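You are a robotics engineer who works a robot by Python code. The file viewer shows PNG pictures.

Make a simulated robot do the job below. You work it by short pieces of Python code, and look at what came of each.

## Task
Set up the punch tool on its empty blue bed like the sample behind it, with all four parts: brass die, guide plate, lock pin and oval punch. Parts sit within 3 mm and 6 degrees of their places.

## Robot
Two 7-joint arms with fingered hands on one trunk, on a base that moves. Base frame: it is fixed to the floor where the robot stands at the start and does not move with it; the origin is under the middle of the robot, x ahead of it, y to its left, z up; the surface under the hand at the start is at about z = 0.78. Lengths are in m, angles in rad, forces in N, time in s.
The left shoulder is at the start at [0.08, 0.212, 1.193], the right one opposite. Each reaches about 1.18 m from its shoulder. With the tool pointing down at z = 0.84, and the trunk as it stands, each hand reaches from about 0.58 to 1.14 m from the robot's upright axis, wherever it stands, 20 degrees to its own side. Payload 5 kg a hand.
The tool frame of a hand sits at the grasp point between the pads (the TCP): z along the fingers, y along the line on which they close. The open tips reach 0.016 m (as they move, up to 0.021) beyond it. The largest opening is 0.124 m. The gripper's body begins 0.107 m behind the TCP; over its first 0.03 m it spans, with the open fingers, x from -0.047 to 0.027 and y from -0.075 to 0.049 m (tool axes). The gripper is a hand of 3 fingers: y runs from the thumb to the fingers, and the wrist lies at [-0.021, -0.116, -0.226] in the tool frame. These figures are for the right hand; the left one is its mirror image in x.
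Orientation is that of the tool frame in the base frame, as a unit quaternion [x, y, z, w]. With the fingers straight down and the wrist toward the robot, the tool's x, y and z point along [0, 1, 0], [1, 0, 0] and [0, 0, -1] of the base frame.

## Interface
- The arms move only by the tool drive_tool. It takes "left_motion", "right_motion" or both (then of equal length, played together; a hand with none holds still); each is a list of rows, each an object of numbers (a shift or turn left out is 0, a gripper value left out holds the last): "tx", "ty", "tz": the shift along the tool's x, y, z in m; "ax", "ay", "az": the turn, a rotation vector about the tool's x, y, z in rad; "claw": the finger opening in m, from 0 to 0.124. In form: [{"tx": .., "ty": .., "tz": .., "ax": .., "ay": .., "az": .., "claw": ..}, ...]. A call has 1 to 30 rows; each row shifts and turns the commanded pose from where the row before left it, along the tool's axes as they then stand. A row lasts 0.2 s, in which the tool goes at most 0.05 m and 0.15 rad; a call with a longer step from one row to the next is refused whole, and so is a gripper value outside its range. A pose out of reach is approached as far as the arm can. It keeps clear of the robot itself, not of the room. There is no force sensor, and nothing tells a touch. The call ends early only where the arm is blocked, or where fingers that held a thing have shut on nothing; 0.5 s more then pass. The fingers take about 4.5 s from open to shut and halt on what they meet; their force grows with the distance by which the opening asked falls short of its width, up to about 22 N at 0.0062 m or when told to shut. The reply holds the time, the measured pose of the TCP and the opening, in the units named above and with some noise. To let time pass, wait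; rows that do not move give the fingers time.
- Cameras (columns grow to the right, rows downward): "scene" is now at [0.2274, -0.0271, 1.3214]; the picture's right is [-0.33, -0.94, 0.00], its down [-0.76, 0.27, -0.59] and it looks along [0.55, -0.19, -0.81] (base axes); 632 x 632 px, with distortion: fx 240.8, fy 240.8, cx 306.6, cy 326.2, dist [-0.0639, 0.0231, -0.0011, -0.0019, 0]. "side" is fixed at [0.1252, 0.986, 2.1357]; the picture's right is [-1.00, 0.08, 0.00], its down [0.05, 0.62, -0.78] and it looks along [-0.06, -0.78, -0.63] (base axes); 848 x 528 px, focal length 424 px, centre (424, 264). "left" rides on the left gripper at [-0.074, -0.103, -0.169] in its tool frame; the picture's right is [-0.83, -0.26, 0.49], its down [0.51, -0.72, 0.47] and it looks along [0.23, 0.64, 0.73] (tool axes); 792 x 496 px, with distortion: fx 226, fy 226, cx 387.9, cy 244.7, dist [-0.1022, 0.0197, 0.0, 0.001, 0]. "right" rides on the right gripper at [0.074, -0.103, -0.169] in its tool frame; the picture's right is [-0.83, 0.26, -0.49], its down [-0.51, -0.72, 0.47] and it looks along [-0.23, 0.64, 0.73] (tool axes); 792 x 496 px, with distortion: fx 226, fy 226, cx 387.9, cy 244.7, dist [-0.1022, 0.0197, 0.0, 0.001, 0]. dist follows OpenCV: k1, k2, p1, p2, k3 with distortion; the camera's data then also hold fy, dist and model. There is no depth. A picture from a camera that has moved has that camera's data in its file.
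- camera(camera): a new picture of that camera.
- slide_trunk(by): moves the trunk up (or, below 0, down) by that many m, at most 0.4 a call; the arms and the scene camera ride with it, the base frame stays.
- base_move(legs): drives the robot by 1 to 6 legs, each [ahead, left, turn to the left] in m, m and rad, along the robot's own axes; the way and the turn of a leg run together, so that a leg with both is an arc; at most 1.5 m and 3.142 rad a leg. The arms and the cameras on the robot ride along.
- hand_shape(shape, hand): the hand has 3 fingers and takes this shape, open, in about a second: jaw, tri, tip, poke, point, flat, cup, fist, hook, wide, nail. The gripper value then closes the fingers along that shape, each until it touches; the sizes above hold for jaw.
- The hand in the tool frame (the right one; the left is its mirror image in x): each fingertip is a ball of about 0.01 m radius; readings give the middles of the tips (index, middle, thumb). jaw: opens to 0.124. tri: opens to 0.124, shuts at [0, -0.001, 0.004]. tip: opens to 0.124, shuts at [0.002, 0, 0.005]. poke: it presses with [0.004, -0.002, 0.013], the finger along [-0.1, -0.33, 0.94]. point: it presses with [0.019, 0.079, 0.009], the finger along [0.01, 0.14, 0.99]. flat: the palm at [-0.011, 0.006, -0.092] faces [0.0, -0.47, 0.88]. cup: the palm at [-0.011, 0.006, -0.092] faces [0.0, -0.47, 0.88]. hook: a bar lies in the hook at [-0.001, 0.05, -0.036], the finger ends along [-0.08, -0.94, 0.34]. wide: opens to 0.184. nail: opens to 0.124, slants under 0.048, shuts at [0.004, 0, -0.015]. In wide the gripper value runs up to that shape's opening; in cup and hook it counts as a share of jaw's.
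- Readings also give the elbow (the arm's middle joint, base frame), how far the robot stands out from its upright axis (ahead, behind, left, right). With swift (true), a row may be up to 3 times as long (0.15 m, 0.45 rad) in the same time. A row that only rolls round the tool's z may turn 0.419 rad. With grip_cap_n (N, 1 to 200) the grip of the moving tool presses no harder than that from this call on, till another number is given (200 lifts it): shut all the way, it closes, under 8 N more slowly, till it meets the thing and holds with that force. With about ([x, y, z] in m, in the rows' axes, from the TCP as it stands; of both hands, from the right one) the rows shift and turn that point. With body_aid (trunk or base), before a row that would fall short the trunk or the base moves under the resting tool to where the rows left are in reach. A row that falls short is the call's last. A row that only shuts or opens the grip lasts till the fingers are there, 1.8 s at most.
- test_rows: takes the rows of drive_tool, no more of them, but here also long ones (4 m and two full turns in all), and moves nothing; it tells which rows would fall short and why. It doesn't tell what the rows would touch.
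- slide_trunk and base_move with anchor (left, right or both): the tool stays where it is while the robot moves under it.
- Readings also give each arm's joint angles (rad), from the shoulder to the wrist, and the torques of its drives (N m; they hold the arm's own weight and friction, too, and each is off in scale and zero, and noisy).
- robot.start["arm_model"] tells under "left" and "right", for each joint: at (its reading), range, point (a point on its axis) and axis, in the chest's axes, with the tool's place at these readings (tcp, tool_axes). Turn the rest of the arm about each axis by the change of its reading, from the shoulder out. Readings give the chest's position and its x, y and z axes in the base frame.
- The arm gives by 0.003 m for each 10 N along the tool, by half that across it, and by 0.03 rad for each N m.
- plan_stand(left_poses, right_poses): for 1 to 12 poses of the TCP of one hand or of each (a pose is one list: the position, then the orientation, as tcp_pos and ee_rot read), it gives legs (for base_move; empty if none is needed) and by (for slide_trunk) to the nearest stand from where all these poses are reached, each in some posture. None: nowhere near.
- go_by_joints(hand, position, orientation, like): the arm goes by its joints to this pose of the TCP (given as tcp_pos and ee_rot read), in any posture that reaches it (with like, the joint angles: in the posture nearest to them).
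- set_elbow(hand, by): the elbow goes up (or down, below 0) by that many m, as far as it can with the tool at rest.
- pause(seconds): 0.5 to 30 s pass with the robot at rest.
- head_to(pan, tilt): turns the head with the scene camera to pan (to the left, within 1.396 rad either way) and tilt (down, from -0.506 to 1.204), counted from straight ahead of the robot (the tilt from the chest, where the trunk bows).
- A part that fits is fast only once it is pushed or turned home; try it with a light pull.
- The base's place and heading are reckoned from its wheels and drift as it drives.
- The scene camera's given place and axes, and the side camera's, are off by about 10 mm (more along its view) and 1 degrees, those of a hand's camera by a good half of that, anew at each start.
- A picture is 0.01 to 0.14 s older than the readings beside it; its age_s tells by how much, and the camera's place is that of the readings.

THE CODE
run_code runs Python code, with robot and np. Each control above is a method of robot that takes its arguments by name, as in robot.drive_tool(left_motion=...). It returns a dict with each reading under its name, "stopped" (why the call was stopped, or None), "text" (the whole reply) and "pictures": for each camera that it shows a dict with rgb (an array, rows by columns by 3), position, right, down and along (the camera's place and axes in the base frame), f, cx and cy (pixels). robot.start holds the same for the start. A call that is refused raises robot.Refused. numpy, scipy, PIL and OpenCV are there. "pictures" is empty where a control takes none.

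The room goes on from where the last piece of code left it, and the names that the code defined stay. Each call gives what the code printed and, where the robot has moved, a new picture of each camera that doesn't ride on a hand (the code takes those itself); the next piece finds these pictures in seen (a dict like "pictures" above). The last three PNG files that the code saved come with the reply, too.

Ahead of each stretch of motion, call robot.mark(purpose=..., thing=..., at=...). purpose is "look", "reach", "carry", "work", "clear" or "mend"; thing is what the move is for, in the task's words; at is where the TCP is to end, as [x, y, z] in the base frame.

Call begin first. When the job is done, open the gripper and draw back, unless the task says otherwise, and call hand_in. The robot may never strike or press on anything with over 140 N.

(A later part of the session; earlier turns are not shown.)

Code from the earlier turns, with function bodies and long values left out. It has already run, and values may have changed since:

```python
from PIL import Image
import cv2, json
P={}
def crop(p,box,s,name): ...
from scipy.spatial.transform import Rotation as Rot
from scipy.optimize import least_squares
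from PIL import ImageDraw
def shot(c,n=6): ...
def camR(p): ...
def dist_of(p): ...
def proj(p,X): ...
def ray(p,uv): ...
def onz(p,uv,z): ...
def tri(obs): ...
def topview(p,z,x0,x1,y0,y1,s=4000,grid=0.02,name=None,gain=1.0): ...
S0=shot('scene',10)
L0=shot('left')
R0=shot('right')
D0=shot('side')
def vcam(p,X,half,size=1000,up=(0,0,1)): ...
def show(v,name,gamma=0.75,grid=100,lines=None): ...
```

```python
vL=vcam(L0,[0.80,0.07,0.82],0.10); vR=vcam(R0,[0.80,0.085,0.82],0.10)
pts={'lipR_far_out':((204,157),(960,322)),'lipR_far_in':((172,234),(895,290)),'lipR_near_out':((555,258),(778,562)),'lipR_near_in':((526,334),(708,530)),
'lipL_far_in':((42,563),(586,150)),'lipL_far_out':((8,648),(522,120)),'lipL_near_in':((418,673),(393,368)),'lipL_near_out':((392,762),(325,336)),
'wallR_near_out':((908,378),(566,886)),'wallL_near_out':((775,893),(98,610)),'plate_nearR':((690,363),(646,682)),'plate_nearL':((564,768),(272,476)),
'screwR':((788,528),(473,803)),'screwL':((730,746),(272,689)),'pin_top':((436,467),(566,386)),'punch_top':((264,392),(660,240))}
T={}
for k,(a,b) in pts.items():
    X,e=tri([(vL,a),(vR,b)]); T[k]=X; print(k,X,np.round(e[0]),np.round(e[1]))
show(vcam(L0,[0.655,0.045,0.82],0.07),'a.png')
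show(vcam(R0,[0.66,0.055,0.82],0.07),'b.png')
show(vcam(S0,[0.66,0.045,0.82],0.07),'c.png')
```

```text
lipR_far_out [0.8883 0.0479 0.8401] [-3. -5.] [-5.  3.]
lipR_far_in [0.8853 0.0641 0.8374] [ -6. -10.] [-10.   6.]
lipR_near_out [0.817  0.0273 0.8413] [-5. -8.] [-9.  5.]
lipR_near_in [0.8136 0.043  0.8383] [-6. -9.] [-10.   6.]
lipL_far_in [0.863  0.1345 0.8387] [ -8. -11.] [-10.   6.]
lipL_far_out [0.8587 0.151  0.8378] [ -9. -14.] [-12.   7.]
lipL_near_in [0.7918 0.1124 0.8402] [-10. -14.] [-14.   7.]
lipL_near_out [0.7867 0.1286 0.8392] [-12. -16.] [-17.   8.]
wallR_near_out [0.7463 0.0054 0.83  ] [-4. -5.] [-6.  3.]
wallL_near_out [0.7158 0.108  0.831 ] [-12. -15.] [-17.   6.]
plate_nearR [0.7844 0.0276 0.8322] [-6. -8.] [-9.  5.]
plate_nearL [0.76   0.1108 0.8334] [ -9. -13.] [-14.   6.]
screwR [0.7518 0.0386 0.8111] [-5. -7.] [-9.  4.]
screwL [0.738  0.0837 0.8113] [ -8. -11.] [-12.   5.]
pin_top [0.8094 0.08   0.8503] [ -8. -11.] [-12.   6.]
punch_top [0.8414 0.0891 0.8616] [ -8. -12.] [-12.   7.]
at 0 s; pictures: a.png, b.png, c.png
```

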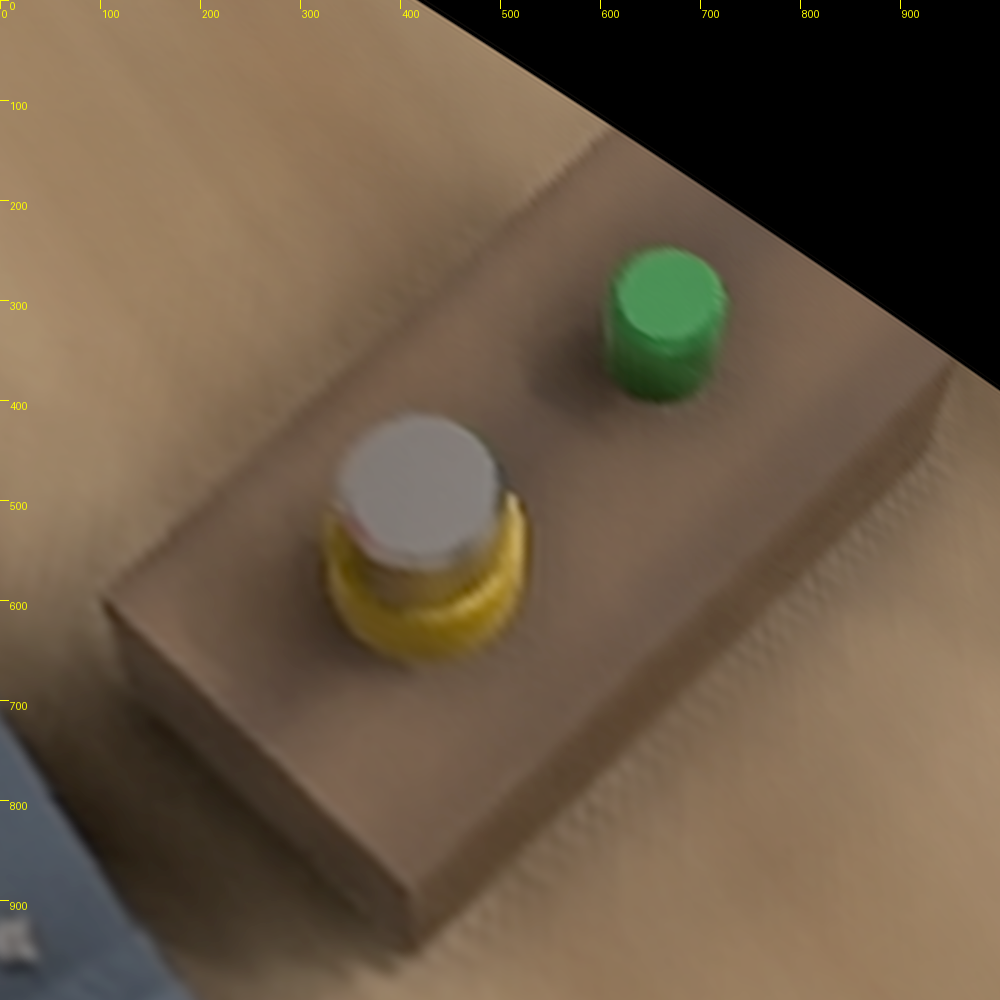

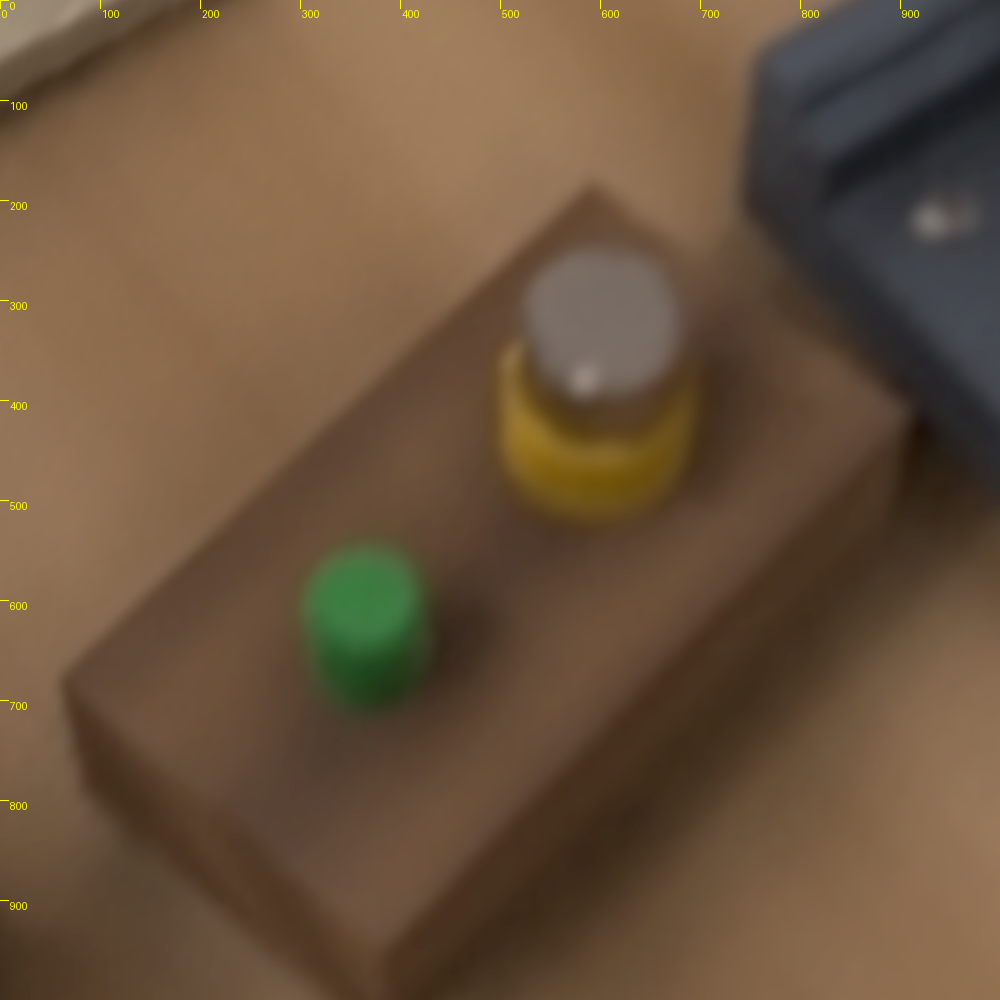

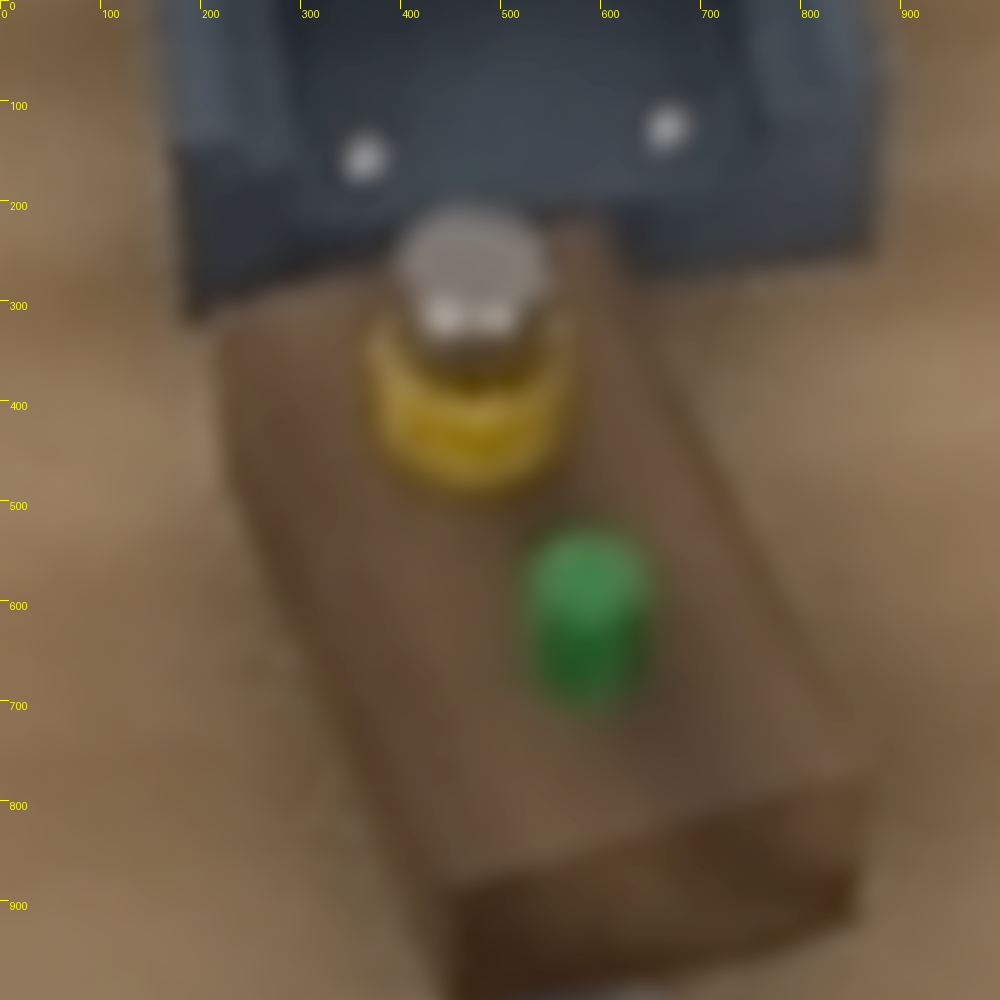

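```python
Rdown=np.array([[0,1,0],[1,0,0],[0,0,-1.]]).T
def Ryaw(deg): return Rot.from_euler('z',deg,degrees=True).as_matrix()@Rdown
def pose(p,yaw): return list(map(float,p))+list(map(float,Rot.from_matrix(Ryaw(yaw)).as_quat()))
PL=[([0.573,-0.078,0.80],45),([0.52,0.057,0.81],18),([0.52,0.057,0.90],18),([0.41,-0.133,0.80],-1),([0.41,-0.133,0.90],-1),([0.38,0.01,0.84],18),([0.38,0.01,0.89],18),([0.63,0.03,0.84],18),([0.67,0.06,0.90],-20),([0.67,0.06,0.85],60),([0.52,0.057,0.88],-20),([0.52,0.057,0.88],60)]
r=robot.plan_stand(right_poses=[pose(*x) for x in PL]); print(r['text'])
AM=robot.start['arm_model']
def fk(side,q,chest_p,chest_R,allp=False):
    m=AM[side]; R=np.eye(3); t=np.zeros(3); ps=[];axs=[]
    for i in range(7):
        a=np.array(m['axis'][i]); a/=np.linalg.norm(a); p=np.array(m['point'][i])
        ps.append(chest_p+chest_R@(R@p+t)); axs.append(chest_R@R@a)
        Ri=Rot.from_rotvec(a*(q[i]-m['at'][i])).as_matrix()
        t=R@(p-Ri@p)+t; R=R@Ri
    P_=chest_p+chest_R@(R@np.array(m['tcp'])+t); R_=chest_R@R@np.array(m['tool_axes']).T
    return (P_,R_,np.array(ps),np.array(axs)) if allp else (P_,R_)
cp=np.array(robot.start['chest position']); cR=np.array(robot.start['chest axes']).T
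print(fk('right',robot.start['right_joint angles'],cp,cR))
def ik(side,p,R,cp,cR,q0):
    rg=np.array(AM[side]['range'])
    def f(q):
        P_,R_=fk(side,q,cp,cR)
        return np.r_[(P_-p)*100,Rot.from_matrix(R_@R.T).as_rotvec()*30,0.05*(q-q0)]
    s=least_squares(f,np.clip(q0,rg[:,0]+.01,rg[:,1]-.01),bounds=(rg[:,0],rg[:,1]))
    return s.x,np.linalg.norm(s.fun[:6])
q0=np.array([1.0,0.5,-0.3,1.6,0.6,-1.6,0.6])
for sh in [(-0.15,0,0),(-0.2,0,0),(-0.2,0.1,0)]:
    print(sh)
    for p,y in PL:
        q,e=ik('right',np.array(p),Ryaw(y),cp+sh,cR,q0); print(p,y,np.round(q,2),round(e,3),fk('right',q,cp+sh,cR,True)[2][3].round(2))
```

```text
legs: [[-0.075, 0.0, 0.0]]
by: 0.1
(array([ 0.6784, -0.2533,  1.0845]), array([[ 0.0001,  0.9999,  0.0001],
       [ 1.    , -0.0001,  0.0006],
       [ 0.0006,  0.0001, -0.9999]]))
(-0.15, 0, 0)
[0.573, -0.078, 0.8] 45 [ 1.08  0.47 -0.52  1.88  0.8  -1.42 -0.08] 0.0 [ 0.18 -0.41  0.84]
[0.52, 0.057, 0.81] 18 [ 1.08  0.26 -0.74  2.01  0.27 -1.64  0.56] 0.0 [ 0.2  -0.31  0.81]
[0.52, 0.057, 0.9] 18 [ 1.21  0.23 -0.71  2.06  0.36 -1.81  0.59] 0.0 [ 0.25 -0.3   0.85]
[0.41, -0.133, 0.8] -1 [ 0.76  0.55 -0.51  2.39  0.21 -1.75  0.75] 0.0 [ 0.05 -0.44  0.79]
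[0.41, -0.133, 0.9] -1 [ 0.96  0.52 -0.48  2.46  0.36 -1.99  0.78] 0.0 [ 0.14 -0.43  0.82]
[0.38, 0.01, 0.84] 18 [ 0.94  0.37 -0.75  2.39  0.26 -1.84  0.66] 0.0 [ 0.14 -0.36  0.79]
[0.38, 0.01, 0.89] 18 [ 1.04  0.34 -0.73  2.42  0.33 -1.95  0.68] 0.0 [ 0.18 -0.35  0.81]
[0.63, 0.03, 0.84] 18 [ 1.23  0.24 -0.66  1.77  0.38 -1.56  0.45] 0.0 [ 0.25 -0.3   0.85]
[0.67, 0.06, 0.9] -20 [ 1.38  0.04 -0.71  1.6   0.02 -1.88  0.97] 0.0 [ 0.31 -0.21  0.9 ]
[0.67, 0.06, 0.85] 60 [ 1.35  0.18 -0.59  1.48  0.85 -1.46 -0.35] 0.0 [ 0.3  -0.28  0.89]
[0.52, 0.057, 0.88] -20 [ 1.55  0.33 -1.18  1.99  0.45 -2.01  1.54] 0.001 [ 0.33 -0.34  0.96]
[0.52, 0.057, 0.88] 60 [ 1.22  0.3  -0.64  1.94  0.86 -1.59 -0.08] 0.0 [ 0.25 -0.33  0.85]
(-0.2, 0, 0)
[0.573, -0.078, 0.8] 45 [ 1.15  0.42 -0.52  1.74  0.81 -1.4  -0.15] 0.0 [ 0.16 -0.39  0.85]
[0.52, 0.057, 0.81] 18 [ 1.14  0.23 -0.72  1.89  0.3  -1.59  0.52] 0.0 [ 0.17 -0.3   0.82]
[0.52, 0.057, 0.9] 18 [ 1.26  0.21 -0.69  1.94  0.38 -1.74  0.54] 0.0 [ 0.21 -0.29  0.86]
[0.41, -0.133, 0.8] -1 [ 0.83  0.52 -0.51  2.28  0.24 -1.71  0.72] 0.0 [ 0.04 -0.43  0.8 ]
[0.41, -0.133, 0.9] -1 [ 1.02  0.5  -0.48  2.35  0.37 -1.93  0.74] 0.0 [ 0.11 -0.43  0.83]
[0.38, 0.01, 0.84] 18 [ 1.    0.36 -0.72  2.29  0.3  -1.78  0.62] 0.0 [ 0.11 -0.36  0.8 ]
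[0.38, 0.01, 0.89] 18 [ 1.08  0.34 -0.7   2.32  0.37 -1.89  0.64] 0.0 [ 0.15 -0.35  0.82]
[0.63, 0.03, 0.84] 18 [ 1.29  0.2  -0.65  1.63  0.39 -1.5   0.39] 0.0 [ 0.23 -0.29  0.87]
[0.67, 0.06, 0.9] -20 [ 1.44  0.02 -0.7   1.45  0.04 -1.79  0.95] 0.0 [ 0.27 -0.2   0.92]
[0.67, 0.06, 0.85] 60 [ 1.42  0.13 -0.56  1.3   0.85 -1.43 -0.45] 0.0 [ 0.27 -0.25  0.92]
[0.52, 0.057, 0.88] -20 [ 1.36  0.2  -0.91  1.87  0.17 -2.01  1.21] 0.0 [ 0.25 -0.28  0.89]
[0.52, 0.057, 0.88] 60 [ 1.27  0.27 -0.62  1.81  0.86 -1.56 -0.16] 0.0 [ 0.21 -0.32  0.87]
(-0.2, 0.1, 0)
[0.573, -0.078, 0.8] 45 [ 1.09  0.53 -0.4   1.73  0.92 -1.4  -0.28] 0.0 [ 0.13 -0.34  0.86]
[0.52, 0.057, 0.81] 18 [ 1.08  0.39 -0.6   1.97  0.41 -1.55  0.44] 0.0 [ 0.14 -0.27  0.82]
[0.52, 0.057, 0.9] 18 [ 1.2   0.37 -0.58  2.02  0.49 -1.71  0.46] 0.0 [ 0.19 -0.27  0.86]
[0.41, -0.133, 0.8] -1 [ 0.72  0.66 -0.3   2.28  0.4  -1.59  0.63] 0.0 [-0.02 -0.4   0.82]
[0.41, -0.133, 0.9] -1 [ 0.9   0.67 -0.27  2.35  0.53 -1.81  0.65] 0.0 [ 0.05 -0.4   0.85]
[0.38, 0.01, 0.84] 18 [ 0.9   0.54 -0.54  2.35  0.45 -1.69  0.54] 0.0 [ 0.06 -0.34  0.81]
[0.38, 0.01, 0.89] 18 [ 1.    0.52 -0.51  2.38  0.52 -1.81  0.57] 0.0 [ 0.1  -0.33  0.83]
[0.63, 0.03, 0.84] 18 [ 1.24  0.34 -0.56  1.69  0.49 -1.48  0.31] 0.0 [ 0.2  -0.25  0.87]
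[0.67, 0.06, 0.9] -20 [ 1.39  0.16 -0.62  1.56  0.1  -1.79  0.87] 0.0 [ 0.26 -0.17  0.91]
[0.67, 0.06, 0.85] 60 [ 1.38  0.25 -0.49  1.36  0.93 -1.47 -0.53] 0.0 [ 0.25 -0.21  0.91]
[0.52, 0.057, 0.88] -20 [ 1.18  0.24 -0.65  1.99  0.05 -1.99  0.95] 0.0 [ 0.19 -0.2   0.84]
[0.52, 0.057, 0.88] 60 [ 1.21  0.4  -0.5   1.86  0.97 -1.58 -0.26] 0.0 [ 0.19 -0.28  0.87]
at 0 s; pictures: scene, side
```

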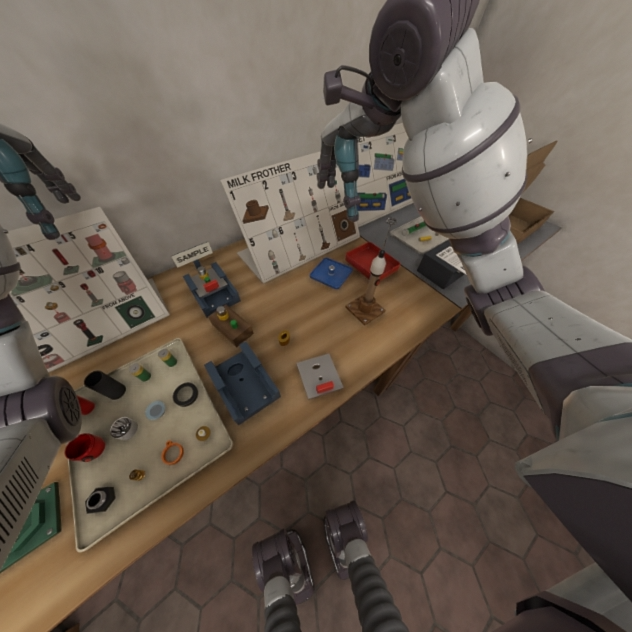

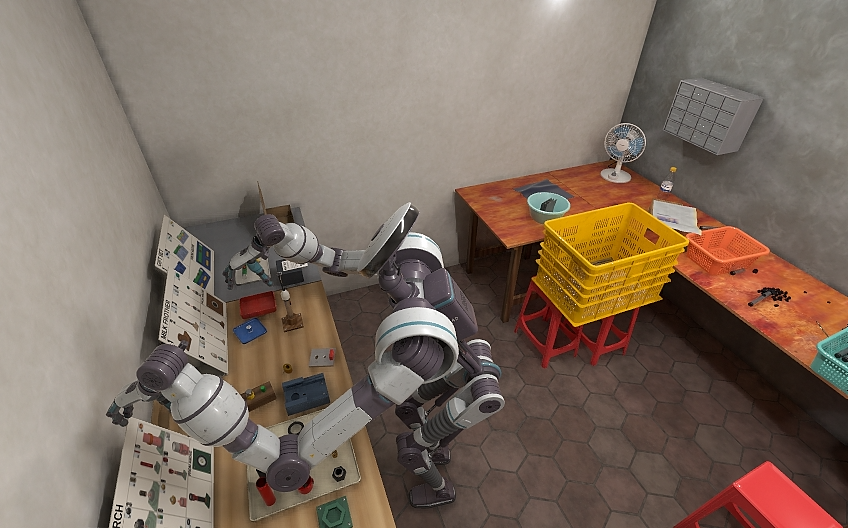

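```python
print('whisk',tri([(R0,(434,419)),(S0,(392,221))]))
print('frother top',tri([(R0,(388,412)),(S0,(382,254))]))
print('die',tri([(R0,(183.5,354.5)),(S0,(284,336))]))
show(vcam(S0,[0.575,-0.085,0.79],0.04,600),'a.png')
show(vcam(R0,[0.573,-0.076,0.79],0.04,600),'b.png')
show(vcam(D0,[0.52,-0.03,0.79],0.2,1000),'c.png')
```

```text
whisk (array([ 0.5961, -0.3376,  1.0603]), [array([0.8568, 0.4577]), array([-0.3799,  0.2328])])
frother top (array([ 0.5949, -0.3356,  0.9808]), [array([0.7726, 0.5398]), array([-0.4553,  0.1755])])
die (array([ 0.5712, -0.0826,  0.8072]), [array([1.1748, 1.7051]), array([-1.1684, -0.2473])])
at 0 s; pictures: a.png, b.png, c.png
```

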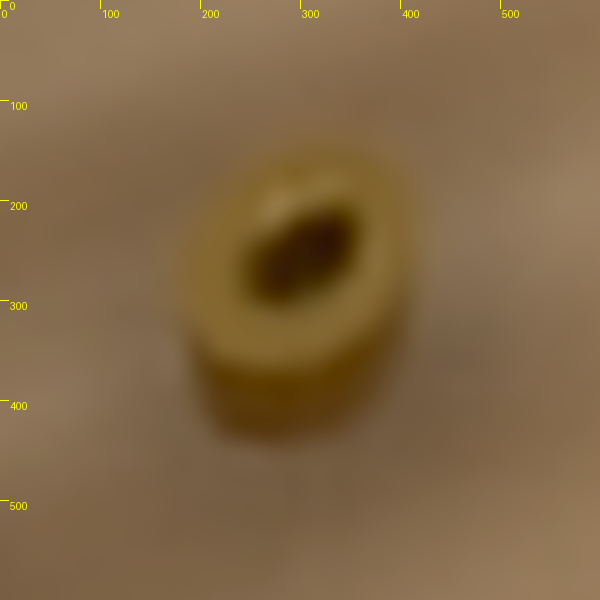

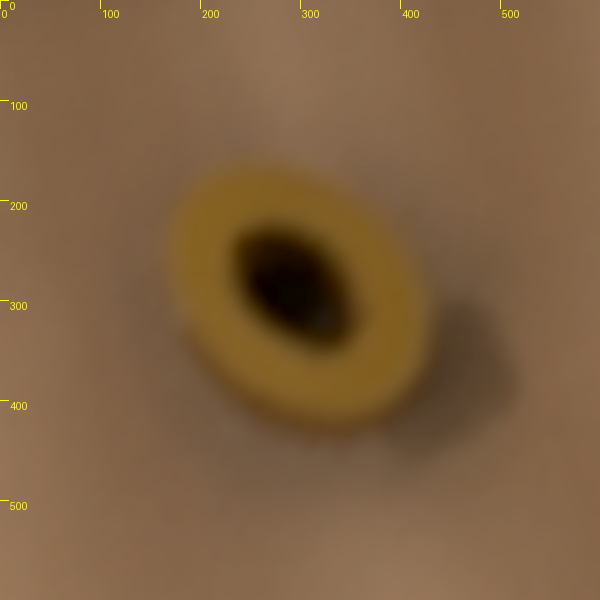

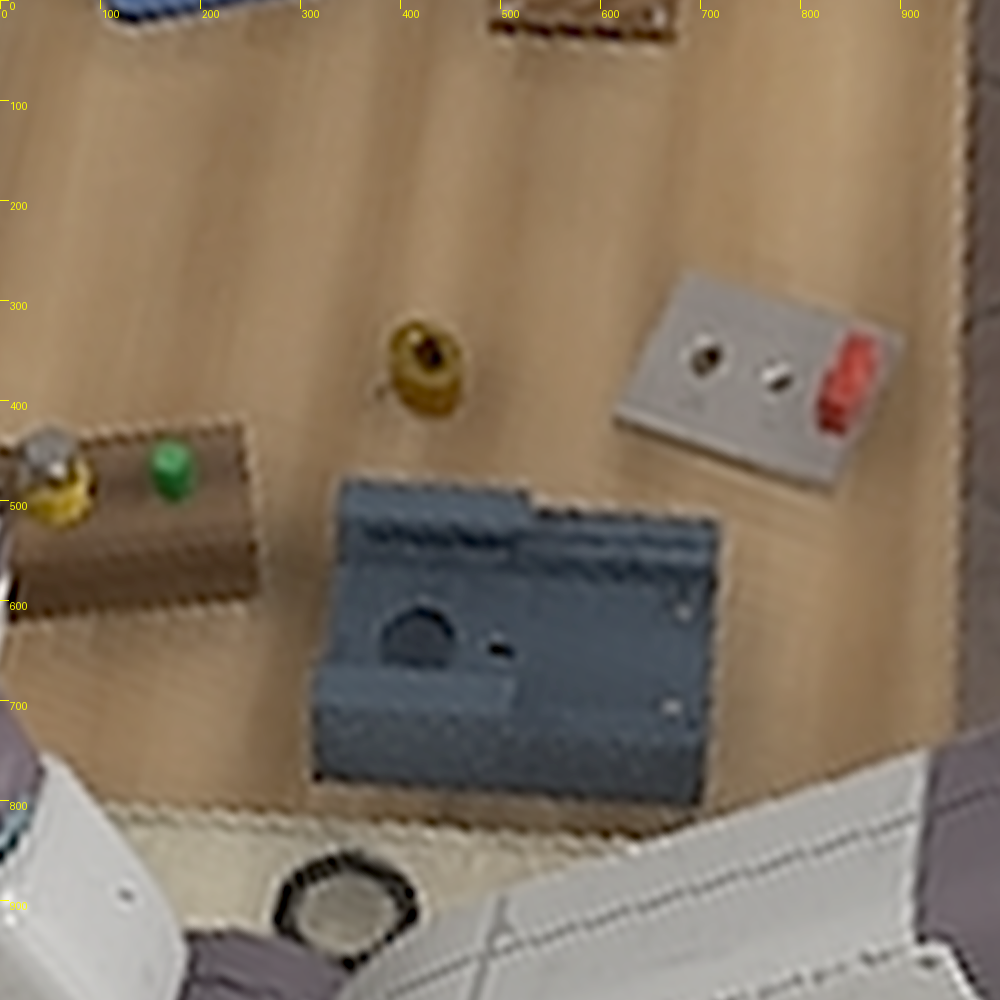

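```python
def brief(r,side='right'):
    print('stopped',r['stopped'],'t',r['time_s'])
    R=Rot.from_quat(r[side+'_ee_rot']).as_matrix()
    print(side,'pos',r[side+'_tcp_pos'],'rpy',np.round(Rot.from_matrix(R@Rdown.T).as_euler('xyz',degrees=True),2),'w',r[side+'_gripper_width'])
    print(' tips',r[side+'_fingertips']); print(' q',r[side+'_joint angles']); print(' tau',r[side+'_joint torques']); print(' elbow',r[side+'_elbow'],'chest',r['chest position'],'base',r['robot x, y, heading'])
robot.mark(purpose='reach',thing='brass die',at=[0.458,-0.194,1.083])
r=robot.base_move(legs=[[-0.22,0.06,0]]); brief(r); brief(r,'left')
S1=shot('scene',10); L1=shot('left'); R1=shot('right'); D1=shot('side')
crop(L1,(0,0,792,496),2,'b.png')
crop(R1,(0,0,792,496),2,'c.png')
print(R1['reads'][0])
```

```text
stopped None t 2.3
right pos [0.4607, -0.1941, 1.0833] rpy [0.08 0.08 0.16] w 0.1237
 tips [[0.0087, 0.0709, 0.0041], [-0.0163, 0.0719, 0.0052], [0.0002, -0.0721, 0.0023]]
 q [1.391, 0.686, -0.323, 2.157, 0.806, -2.005, 0.658]
 tau [33.79, 12.5, 11.62, 2.0, -0.45, 1.01, 0.2]
 elbow [0.1731, -0.446, 0.9745] chest [-0.1534, 0.0589, 1.2036] base [-0.216, 0.0596, 0.003]
stopped None t 2.3
left pos [0.5894, 0.3449, 1.0877] rpy [0. 0. 0.] w 0.1234
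 tips [[-0.0084, 0.0709, 0.0043], [0.016, 0.0714, 0.0053], [-0.0005, -0.073, 0.0012]]
 q [1.436, 0.344, -0.103, 1.794, 0.396, -2.002, 0.187]
 tau [45.21, 7.45, 6.12, 7.4, -0.19, 1.27, -0.13]
 elbow [0.2393, 0.4284, 0.9424] chest [-0.1534, 0.0589, 1.2036] base [-0.216, 0.0596, 0.003]
{'stopped': None, 'text': 'taken', 'taken': ''}
at 2 s; pictures: scene, side, b.png, c.png
```

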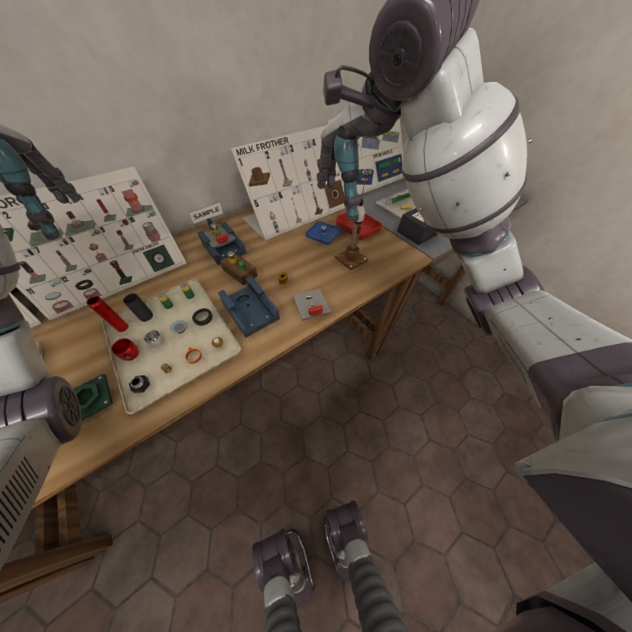

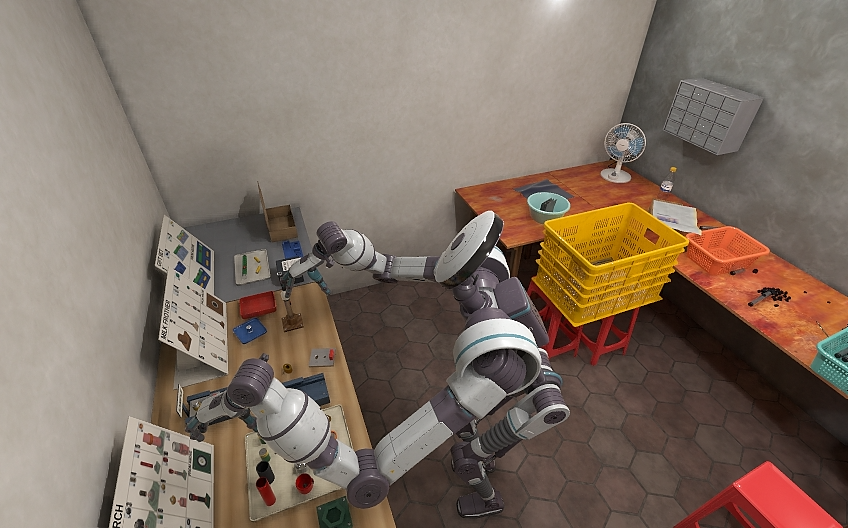

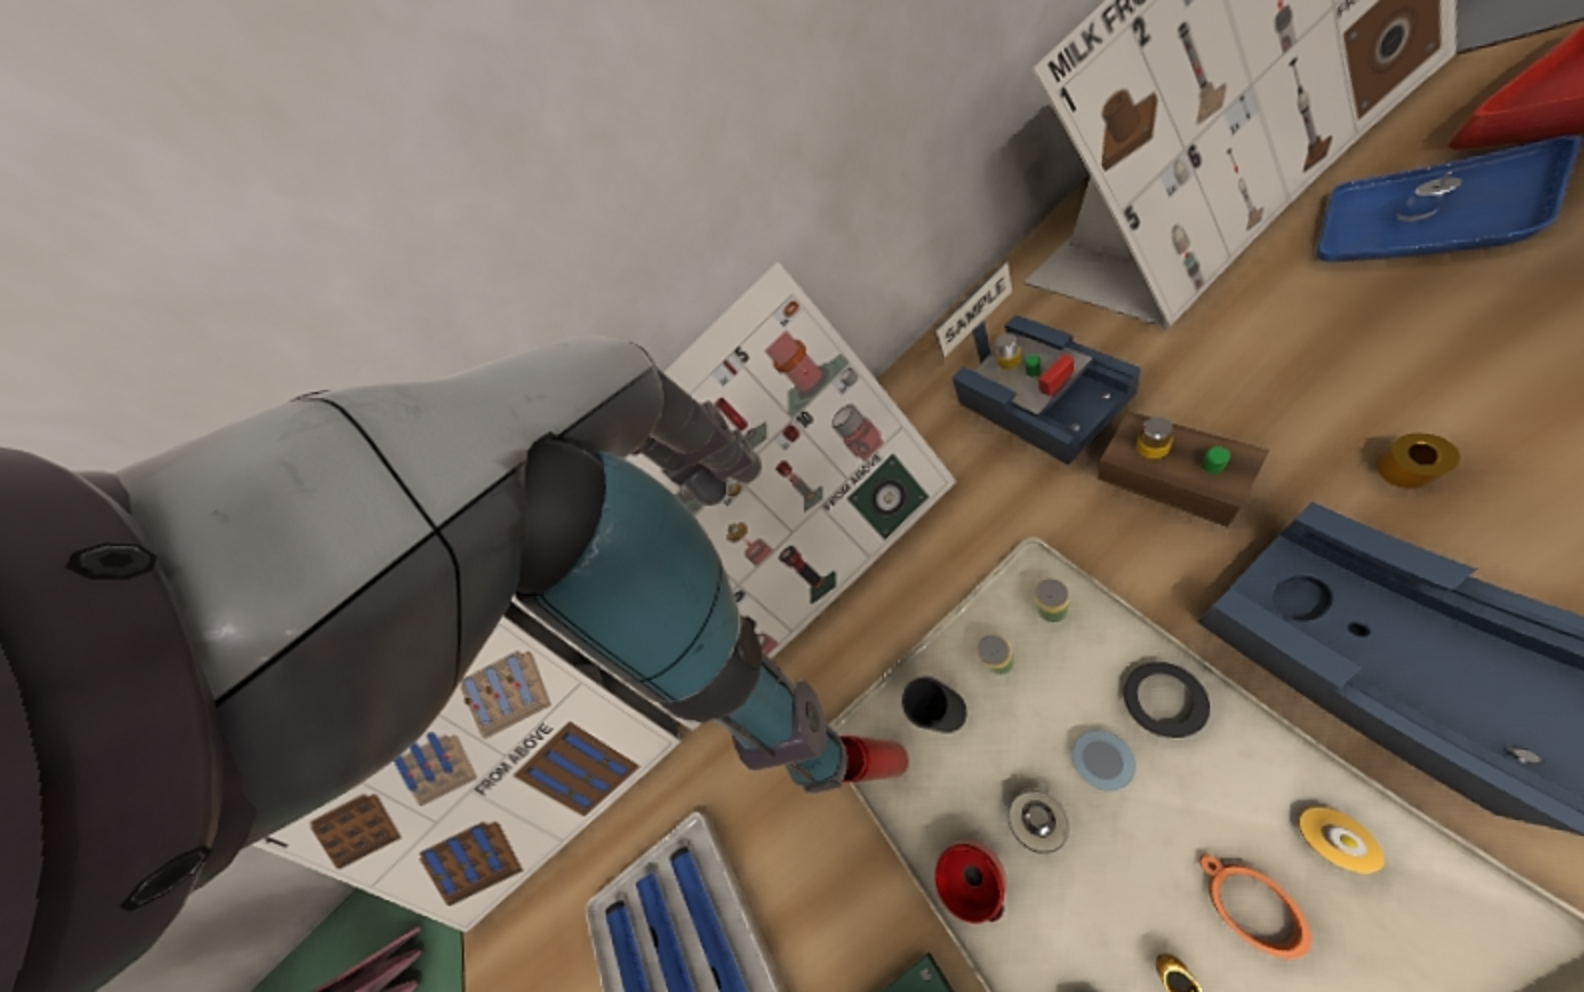

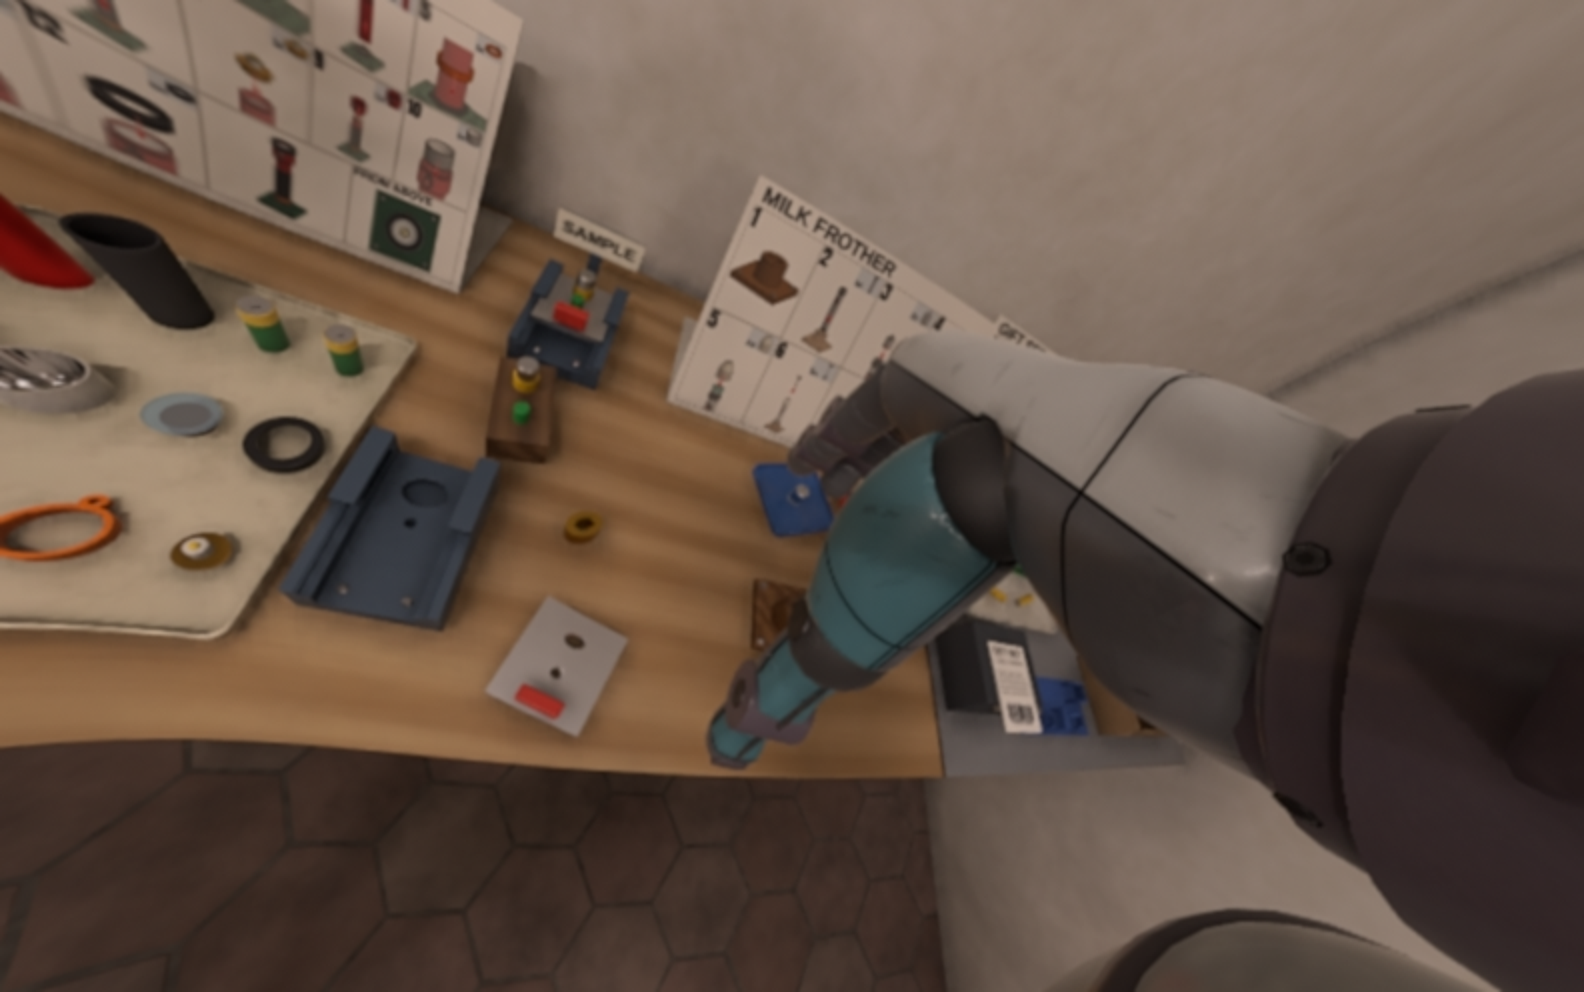

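```python
from scipy.spatial.transform import Slerp
last=r
for i in range(3):
    p=robot.camera(camera='right')['pictures']['right']; print(p['position'],p['along'])
CMD={s:[np.array(r[s+'_tcp_pos']),Rot.from_quat(r[s+'_ee_rot']).as_matrix()] for s in ['left','right']}
def make_rows(side,way,v=0.03,w=0.11,n=None,claw=None,ease=True,smooth=True):
    p0,R0_=CMD[side]
    Ps=[p0]+[np.array(a,float) for a,b in way]; Rs=[R0_]+[(Ryaw(b) if np.isscalar(b) else b) for a,b in way]
    L=[max(np.linalg.norm(Ps[i+1]-Ps[i])/v,Rot.from_matrix(Rs[i].T@Rs[i+1]).magnitude()/w,1e-3) for i in range(len(way))]
    cs=np.r_[0,np.cumsum(L)]
    if n is None: n=max(1,int(np.ceil(cs[-1]*(1.3 if ease else 1))))
    t=np.arange(0,n+1)/n
    if ease: t=0.5*t+0.5*(3*t**2-2*t**3)
    s=np.clip(t*cs[-1],0,cs[-1])
    Pk=np.stack([np.interp(s,cs,np.array(Ps)[:,i]) for i in range(3)],1)
    if smooth and len(way)>1 and n>3:
        Pk[1:-1]=0.25*Pk[:-2]+0.5*Pk[1:-1]+0.25*Pk[2:]
    Rk=Slerp(cs,Rot.from_matrix(Rs))(s).as_matrix()
    rows=[]
    for k in range(n):
        d=Rk[k].T@(Pk[k+1]-Pk[k]); a=Rot.from_matrix(Rk[k].T@Rk[k+1]).as_rotvec()
        row=dict(tx=float(d[0]),ty=float(d[1]),tz=float(d[2]),ax=float(a[0]),ay=float(a[1]),az=float(a[2]))
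        if claw is not None: row['claw']=float(claw)
        rows.append(row)
    return rows,Pk[-1],Rk[-1]
LOG=[]
def move(way,side='right',extra={},quiet=False,**kw):
    global last
    rows,p,R=make_rows(side,way,**kw)
    r=robot.drive_tool(**{side+'_motion':rows},**extra)
    CMD[side]=[p,R]; last=r; LOG.append((side,p.copy(),R.copy(),{k:v for k,v in r.items() if k!='pictures'}))
    if not quiet: brief(r,side)
    print(' rows',len(rows),'meas-cmd mm',np.round((np.array(r[side+'_tcp_pos'])-p)*1000,1),'deg',np.round(np.degrees(Rot.from_matrix(Rot.from_quat(r[side+'_ee_rot']).as_matrix()@R.T).as_rotvec()),2))
    if r['stopped']: print(r['text'])
    return r
rows,_,_=make_rows('right',[([0.53,-0.11,0.93],28)],claw=0.07)
print(robot.test_rows(right_motion=rows)['text'])
```

```text
[ 0.3579 -0.1181  1.2523] [ 0.6416 -0.2301 -0.7317]
[ 0.3579 -0.1181  1.2523] [ 0.6416 -0.2301 -0.7317]
[ 0.3579 -0.1181  1.2523] [ 0.6416 -0.2301 -0.7317]
every row is in reach
right fingertips at the last pose, as now bent (base frame): [[0.588, -0.068, 0.926], [0.601, -0.09, 0.925], [0.466, -0.143, 0.928]]
at 2 s; pictures: scene, side
```

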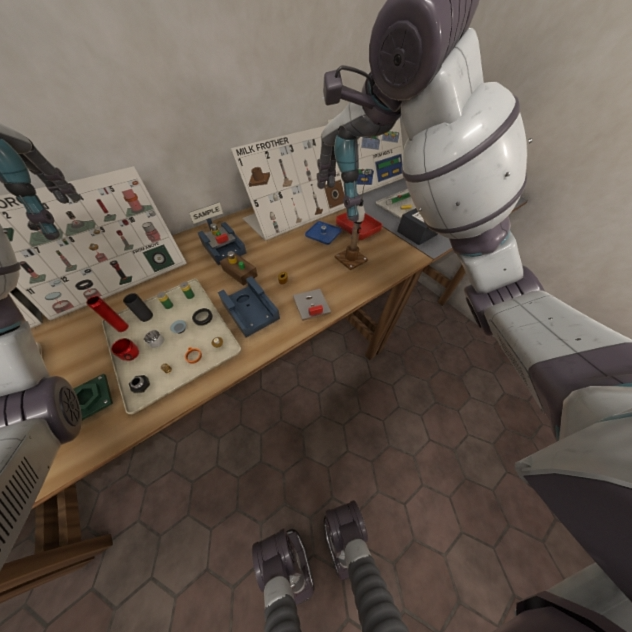

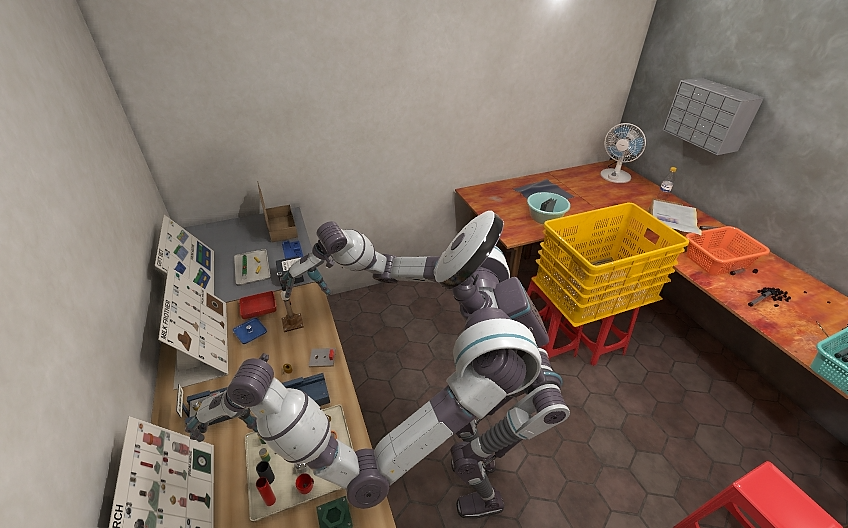

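```python
robot.mark(purpose='reach',thing='brass die',at=[0.571,-0.080,0.80])
r=move([([0.53,-0.11,0.93],28)],claw=0.07)
R2=shot('right'); L2=shot('left'); S2=shot('scene')
print(L2['position'],L1['position'],S2['position'],S1['position'])
crop(R2,(0,0,792,496),2,'c.png')
```

```text
stopped None t 4.5
right pos [0.5298, -0.1088, 0.93] rpy [ 0.16 -0.04 28.15] w 0.0696
 tips [[0.0079, 0.0447, 0.0052], [-0.0148, 0.0439, 0.0051], [0.0003, -0.0455, 0.0042]]
 q [1.326, 0.717, -0.607, 1.95, 0.925, -1.473, 0.302]
 tau [35.52, 13.71, 15.46, 5.73, -0.05, 1.02, 0.24]
 elbow [0.1521, -0.4513, 0.951] chest [-0.1541, 0.0586, 1.2024] base [-0.2161, 0.0596, 0.003]
 rows 9 meas-cmd mm [-0.2  1.2  0. ] deg [0.16 0.04 0.15]
[0.4854 0.2718 1.256 ] [0.4856 0.2717 1.2558] [0.0094 0.0324 1.3203] [0.0095 0.0323 1.3212]
at 5 s; pictures: scene, side, c.png
```

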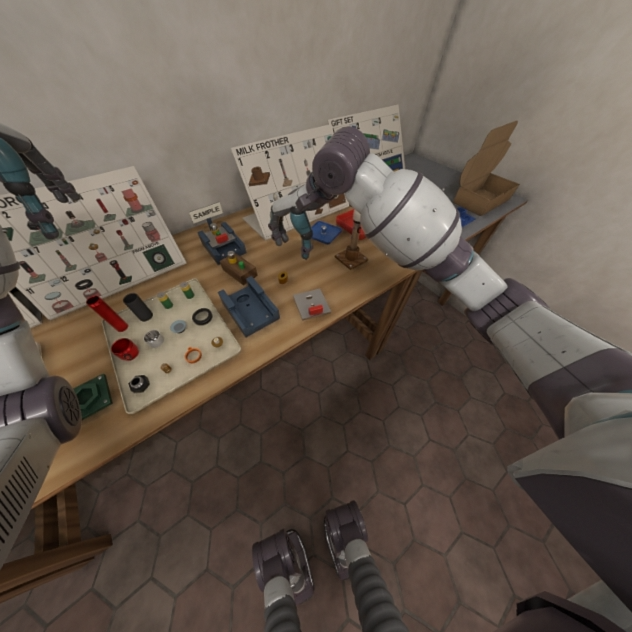

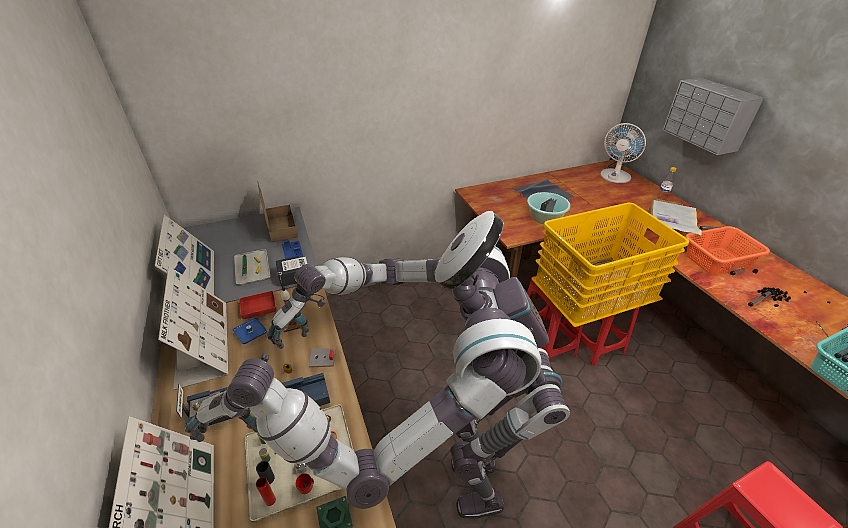

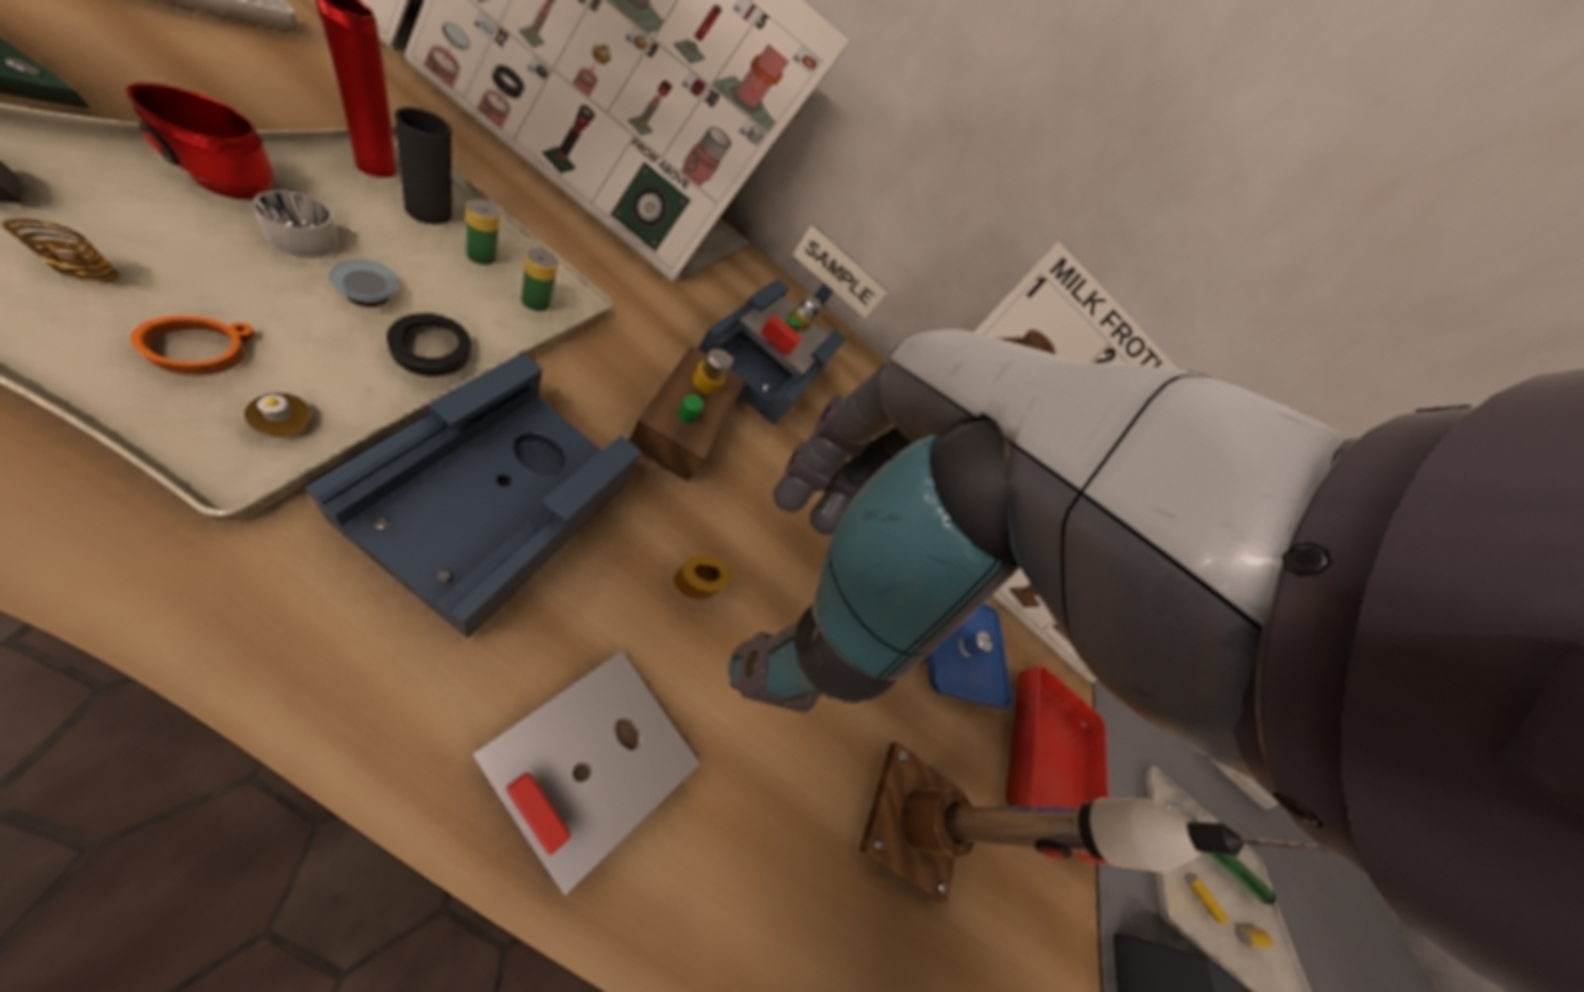

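```python
print(tri([(R1,(291.5,261.5)),(R2,(353,286))]))
print(tri([(R1,(291.5,261.5)),(R2,(353,286)),(L1,(711.5,226.5))]))
ims=[topview(p,0.803,0.54,0.60,-0.11,-0.05,8000,0.01,None,1.4) for p in (R0,R1,R2,L1)]
def tile(ims,name,nc=2):
    w,h=ims[0].size; nr=(len(ims)+nc-1)//nc
    o=Image.new('RGB',(w*nc,h*nr))
    for i,m in enumerate(ims): o.paste(m,((i%nc)*w,(i//nc)*h))
    o.save(name)
tile(ims,'a.png')
```

```text
(array([ 0.5832, -0.0742,  0.7834]), [array([0.1197, 0.2104]), array([-0.0306, -0.3299])])
(array([ 0.5683, -0.0766,  0.8131]), [array([-0.1991,  0.3603]), array([ 1.1777, -0.5422]), array([0.1468, 0.7066])])
at 5 s; pictures: a.png
```

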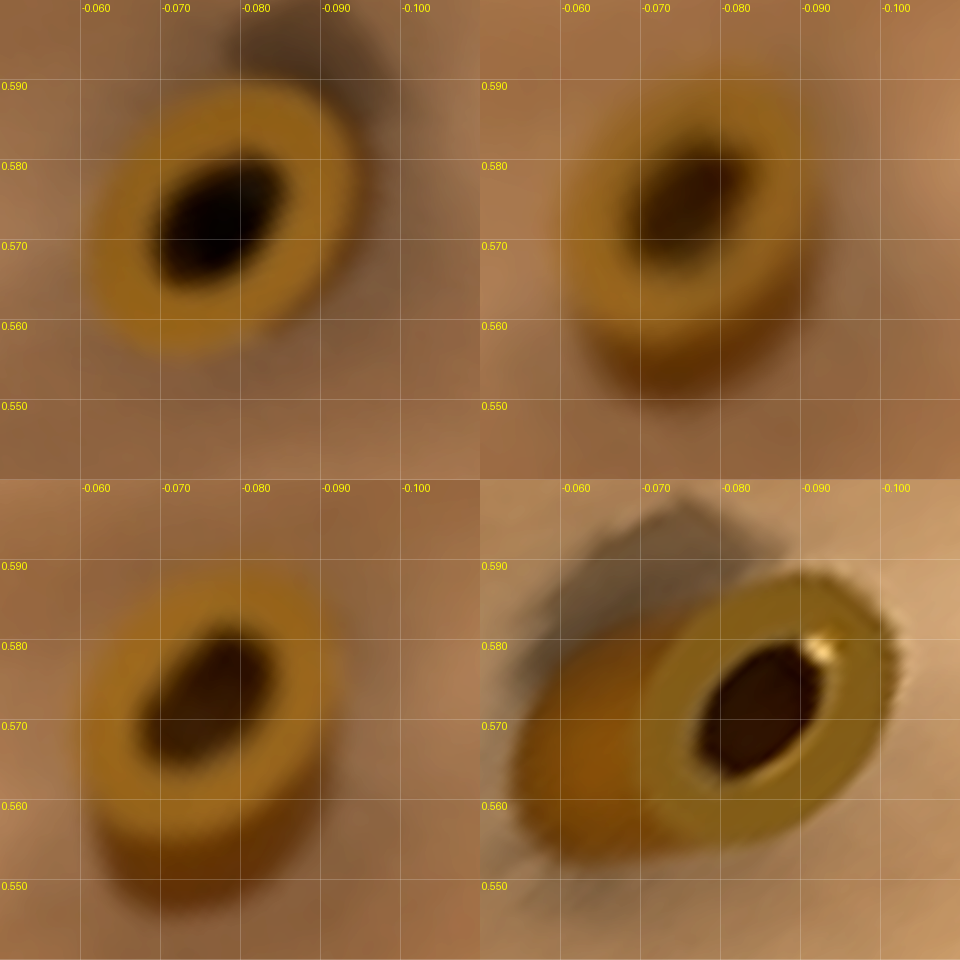

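```python
r=move([([0.571,-0.075,0.848],49)],claw=0.056)
R3=shot('right'); L3=shot('left'); S3=shot('scene')
crop(L3,(0,0,792,496),2,'b.png')
crop(R3,(0,0,792,496),2,'c.png')
```

```text
stopped None t 6.0
right pos [0.5714, -0.0743, 0.8471] rpy [ 0.04 -0.11 48.89] w 0.0558
 tips [[0.0079, 0.0366, 0.0052], [-0.0159, 0.0376, 0.0055], [0.0007, -0.0391, 0.0033]]
 q [1.321, 0.63, -0.681, 1.707, 1.082, -1.307, -0.168]
 tau [38.97, 11.84, 15.83, 8.19, 0.51, 1.03, 0.22]
 elbow [0.1689, -0.4151, 0.9318] chest [-0.1542, 0.0587, 1.2024] base [-0.2161, 0.0596, 0.003]
 rows 5 meas-cmd mm [ 0.4  0.7 -0.9] deg [ 0.11 -0.04 -0.11]
at 6 s; pictures: scene, side, b.png, c.png
```

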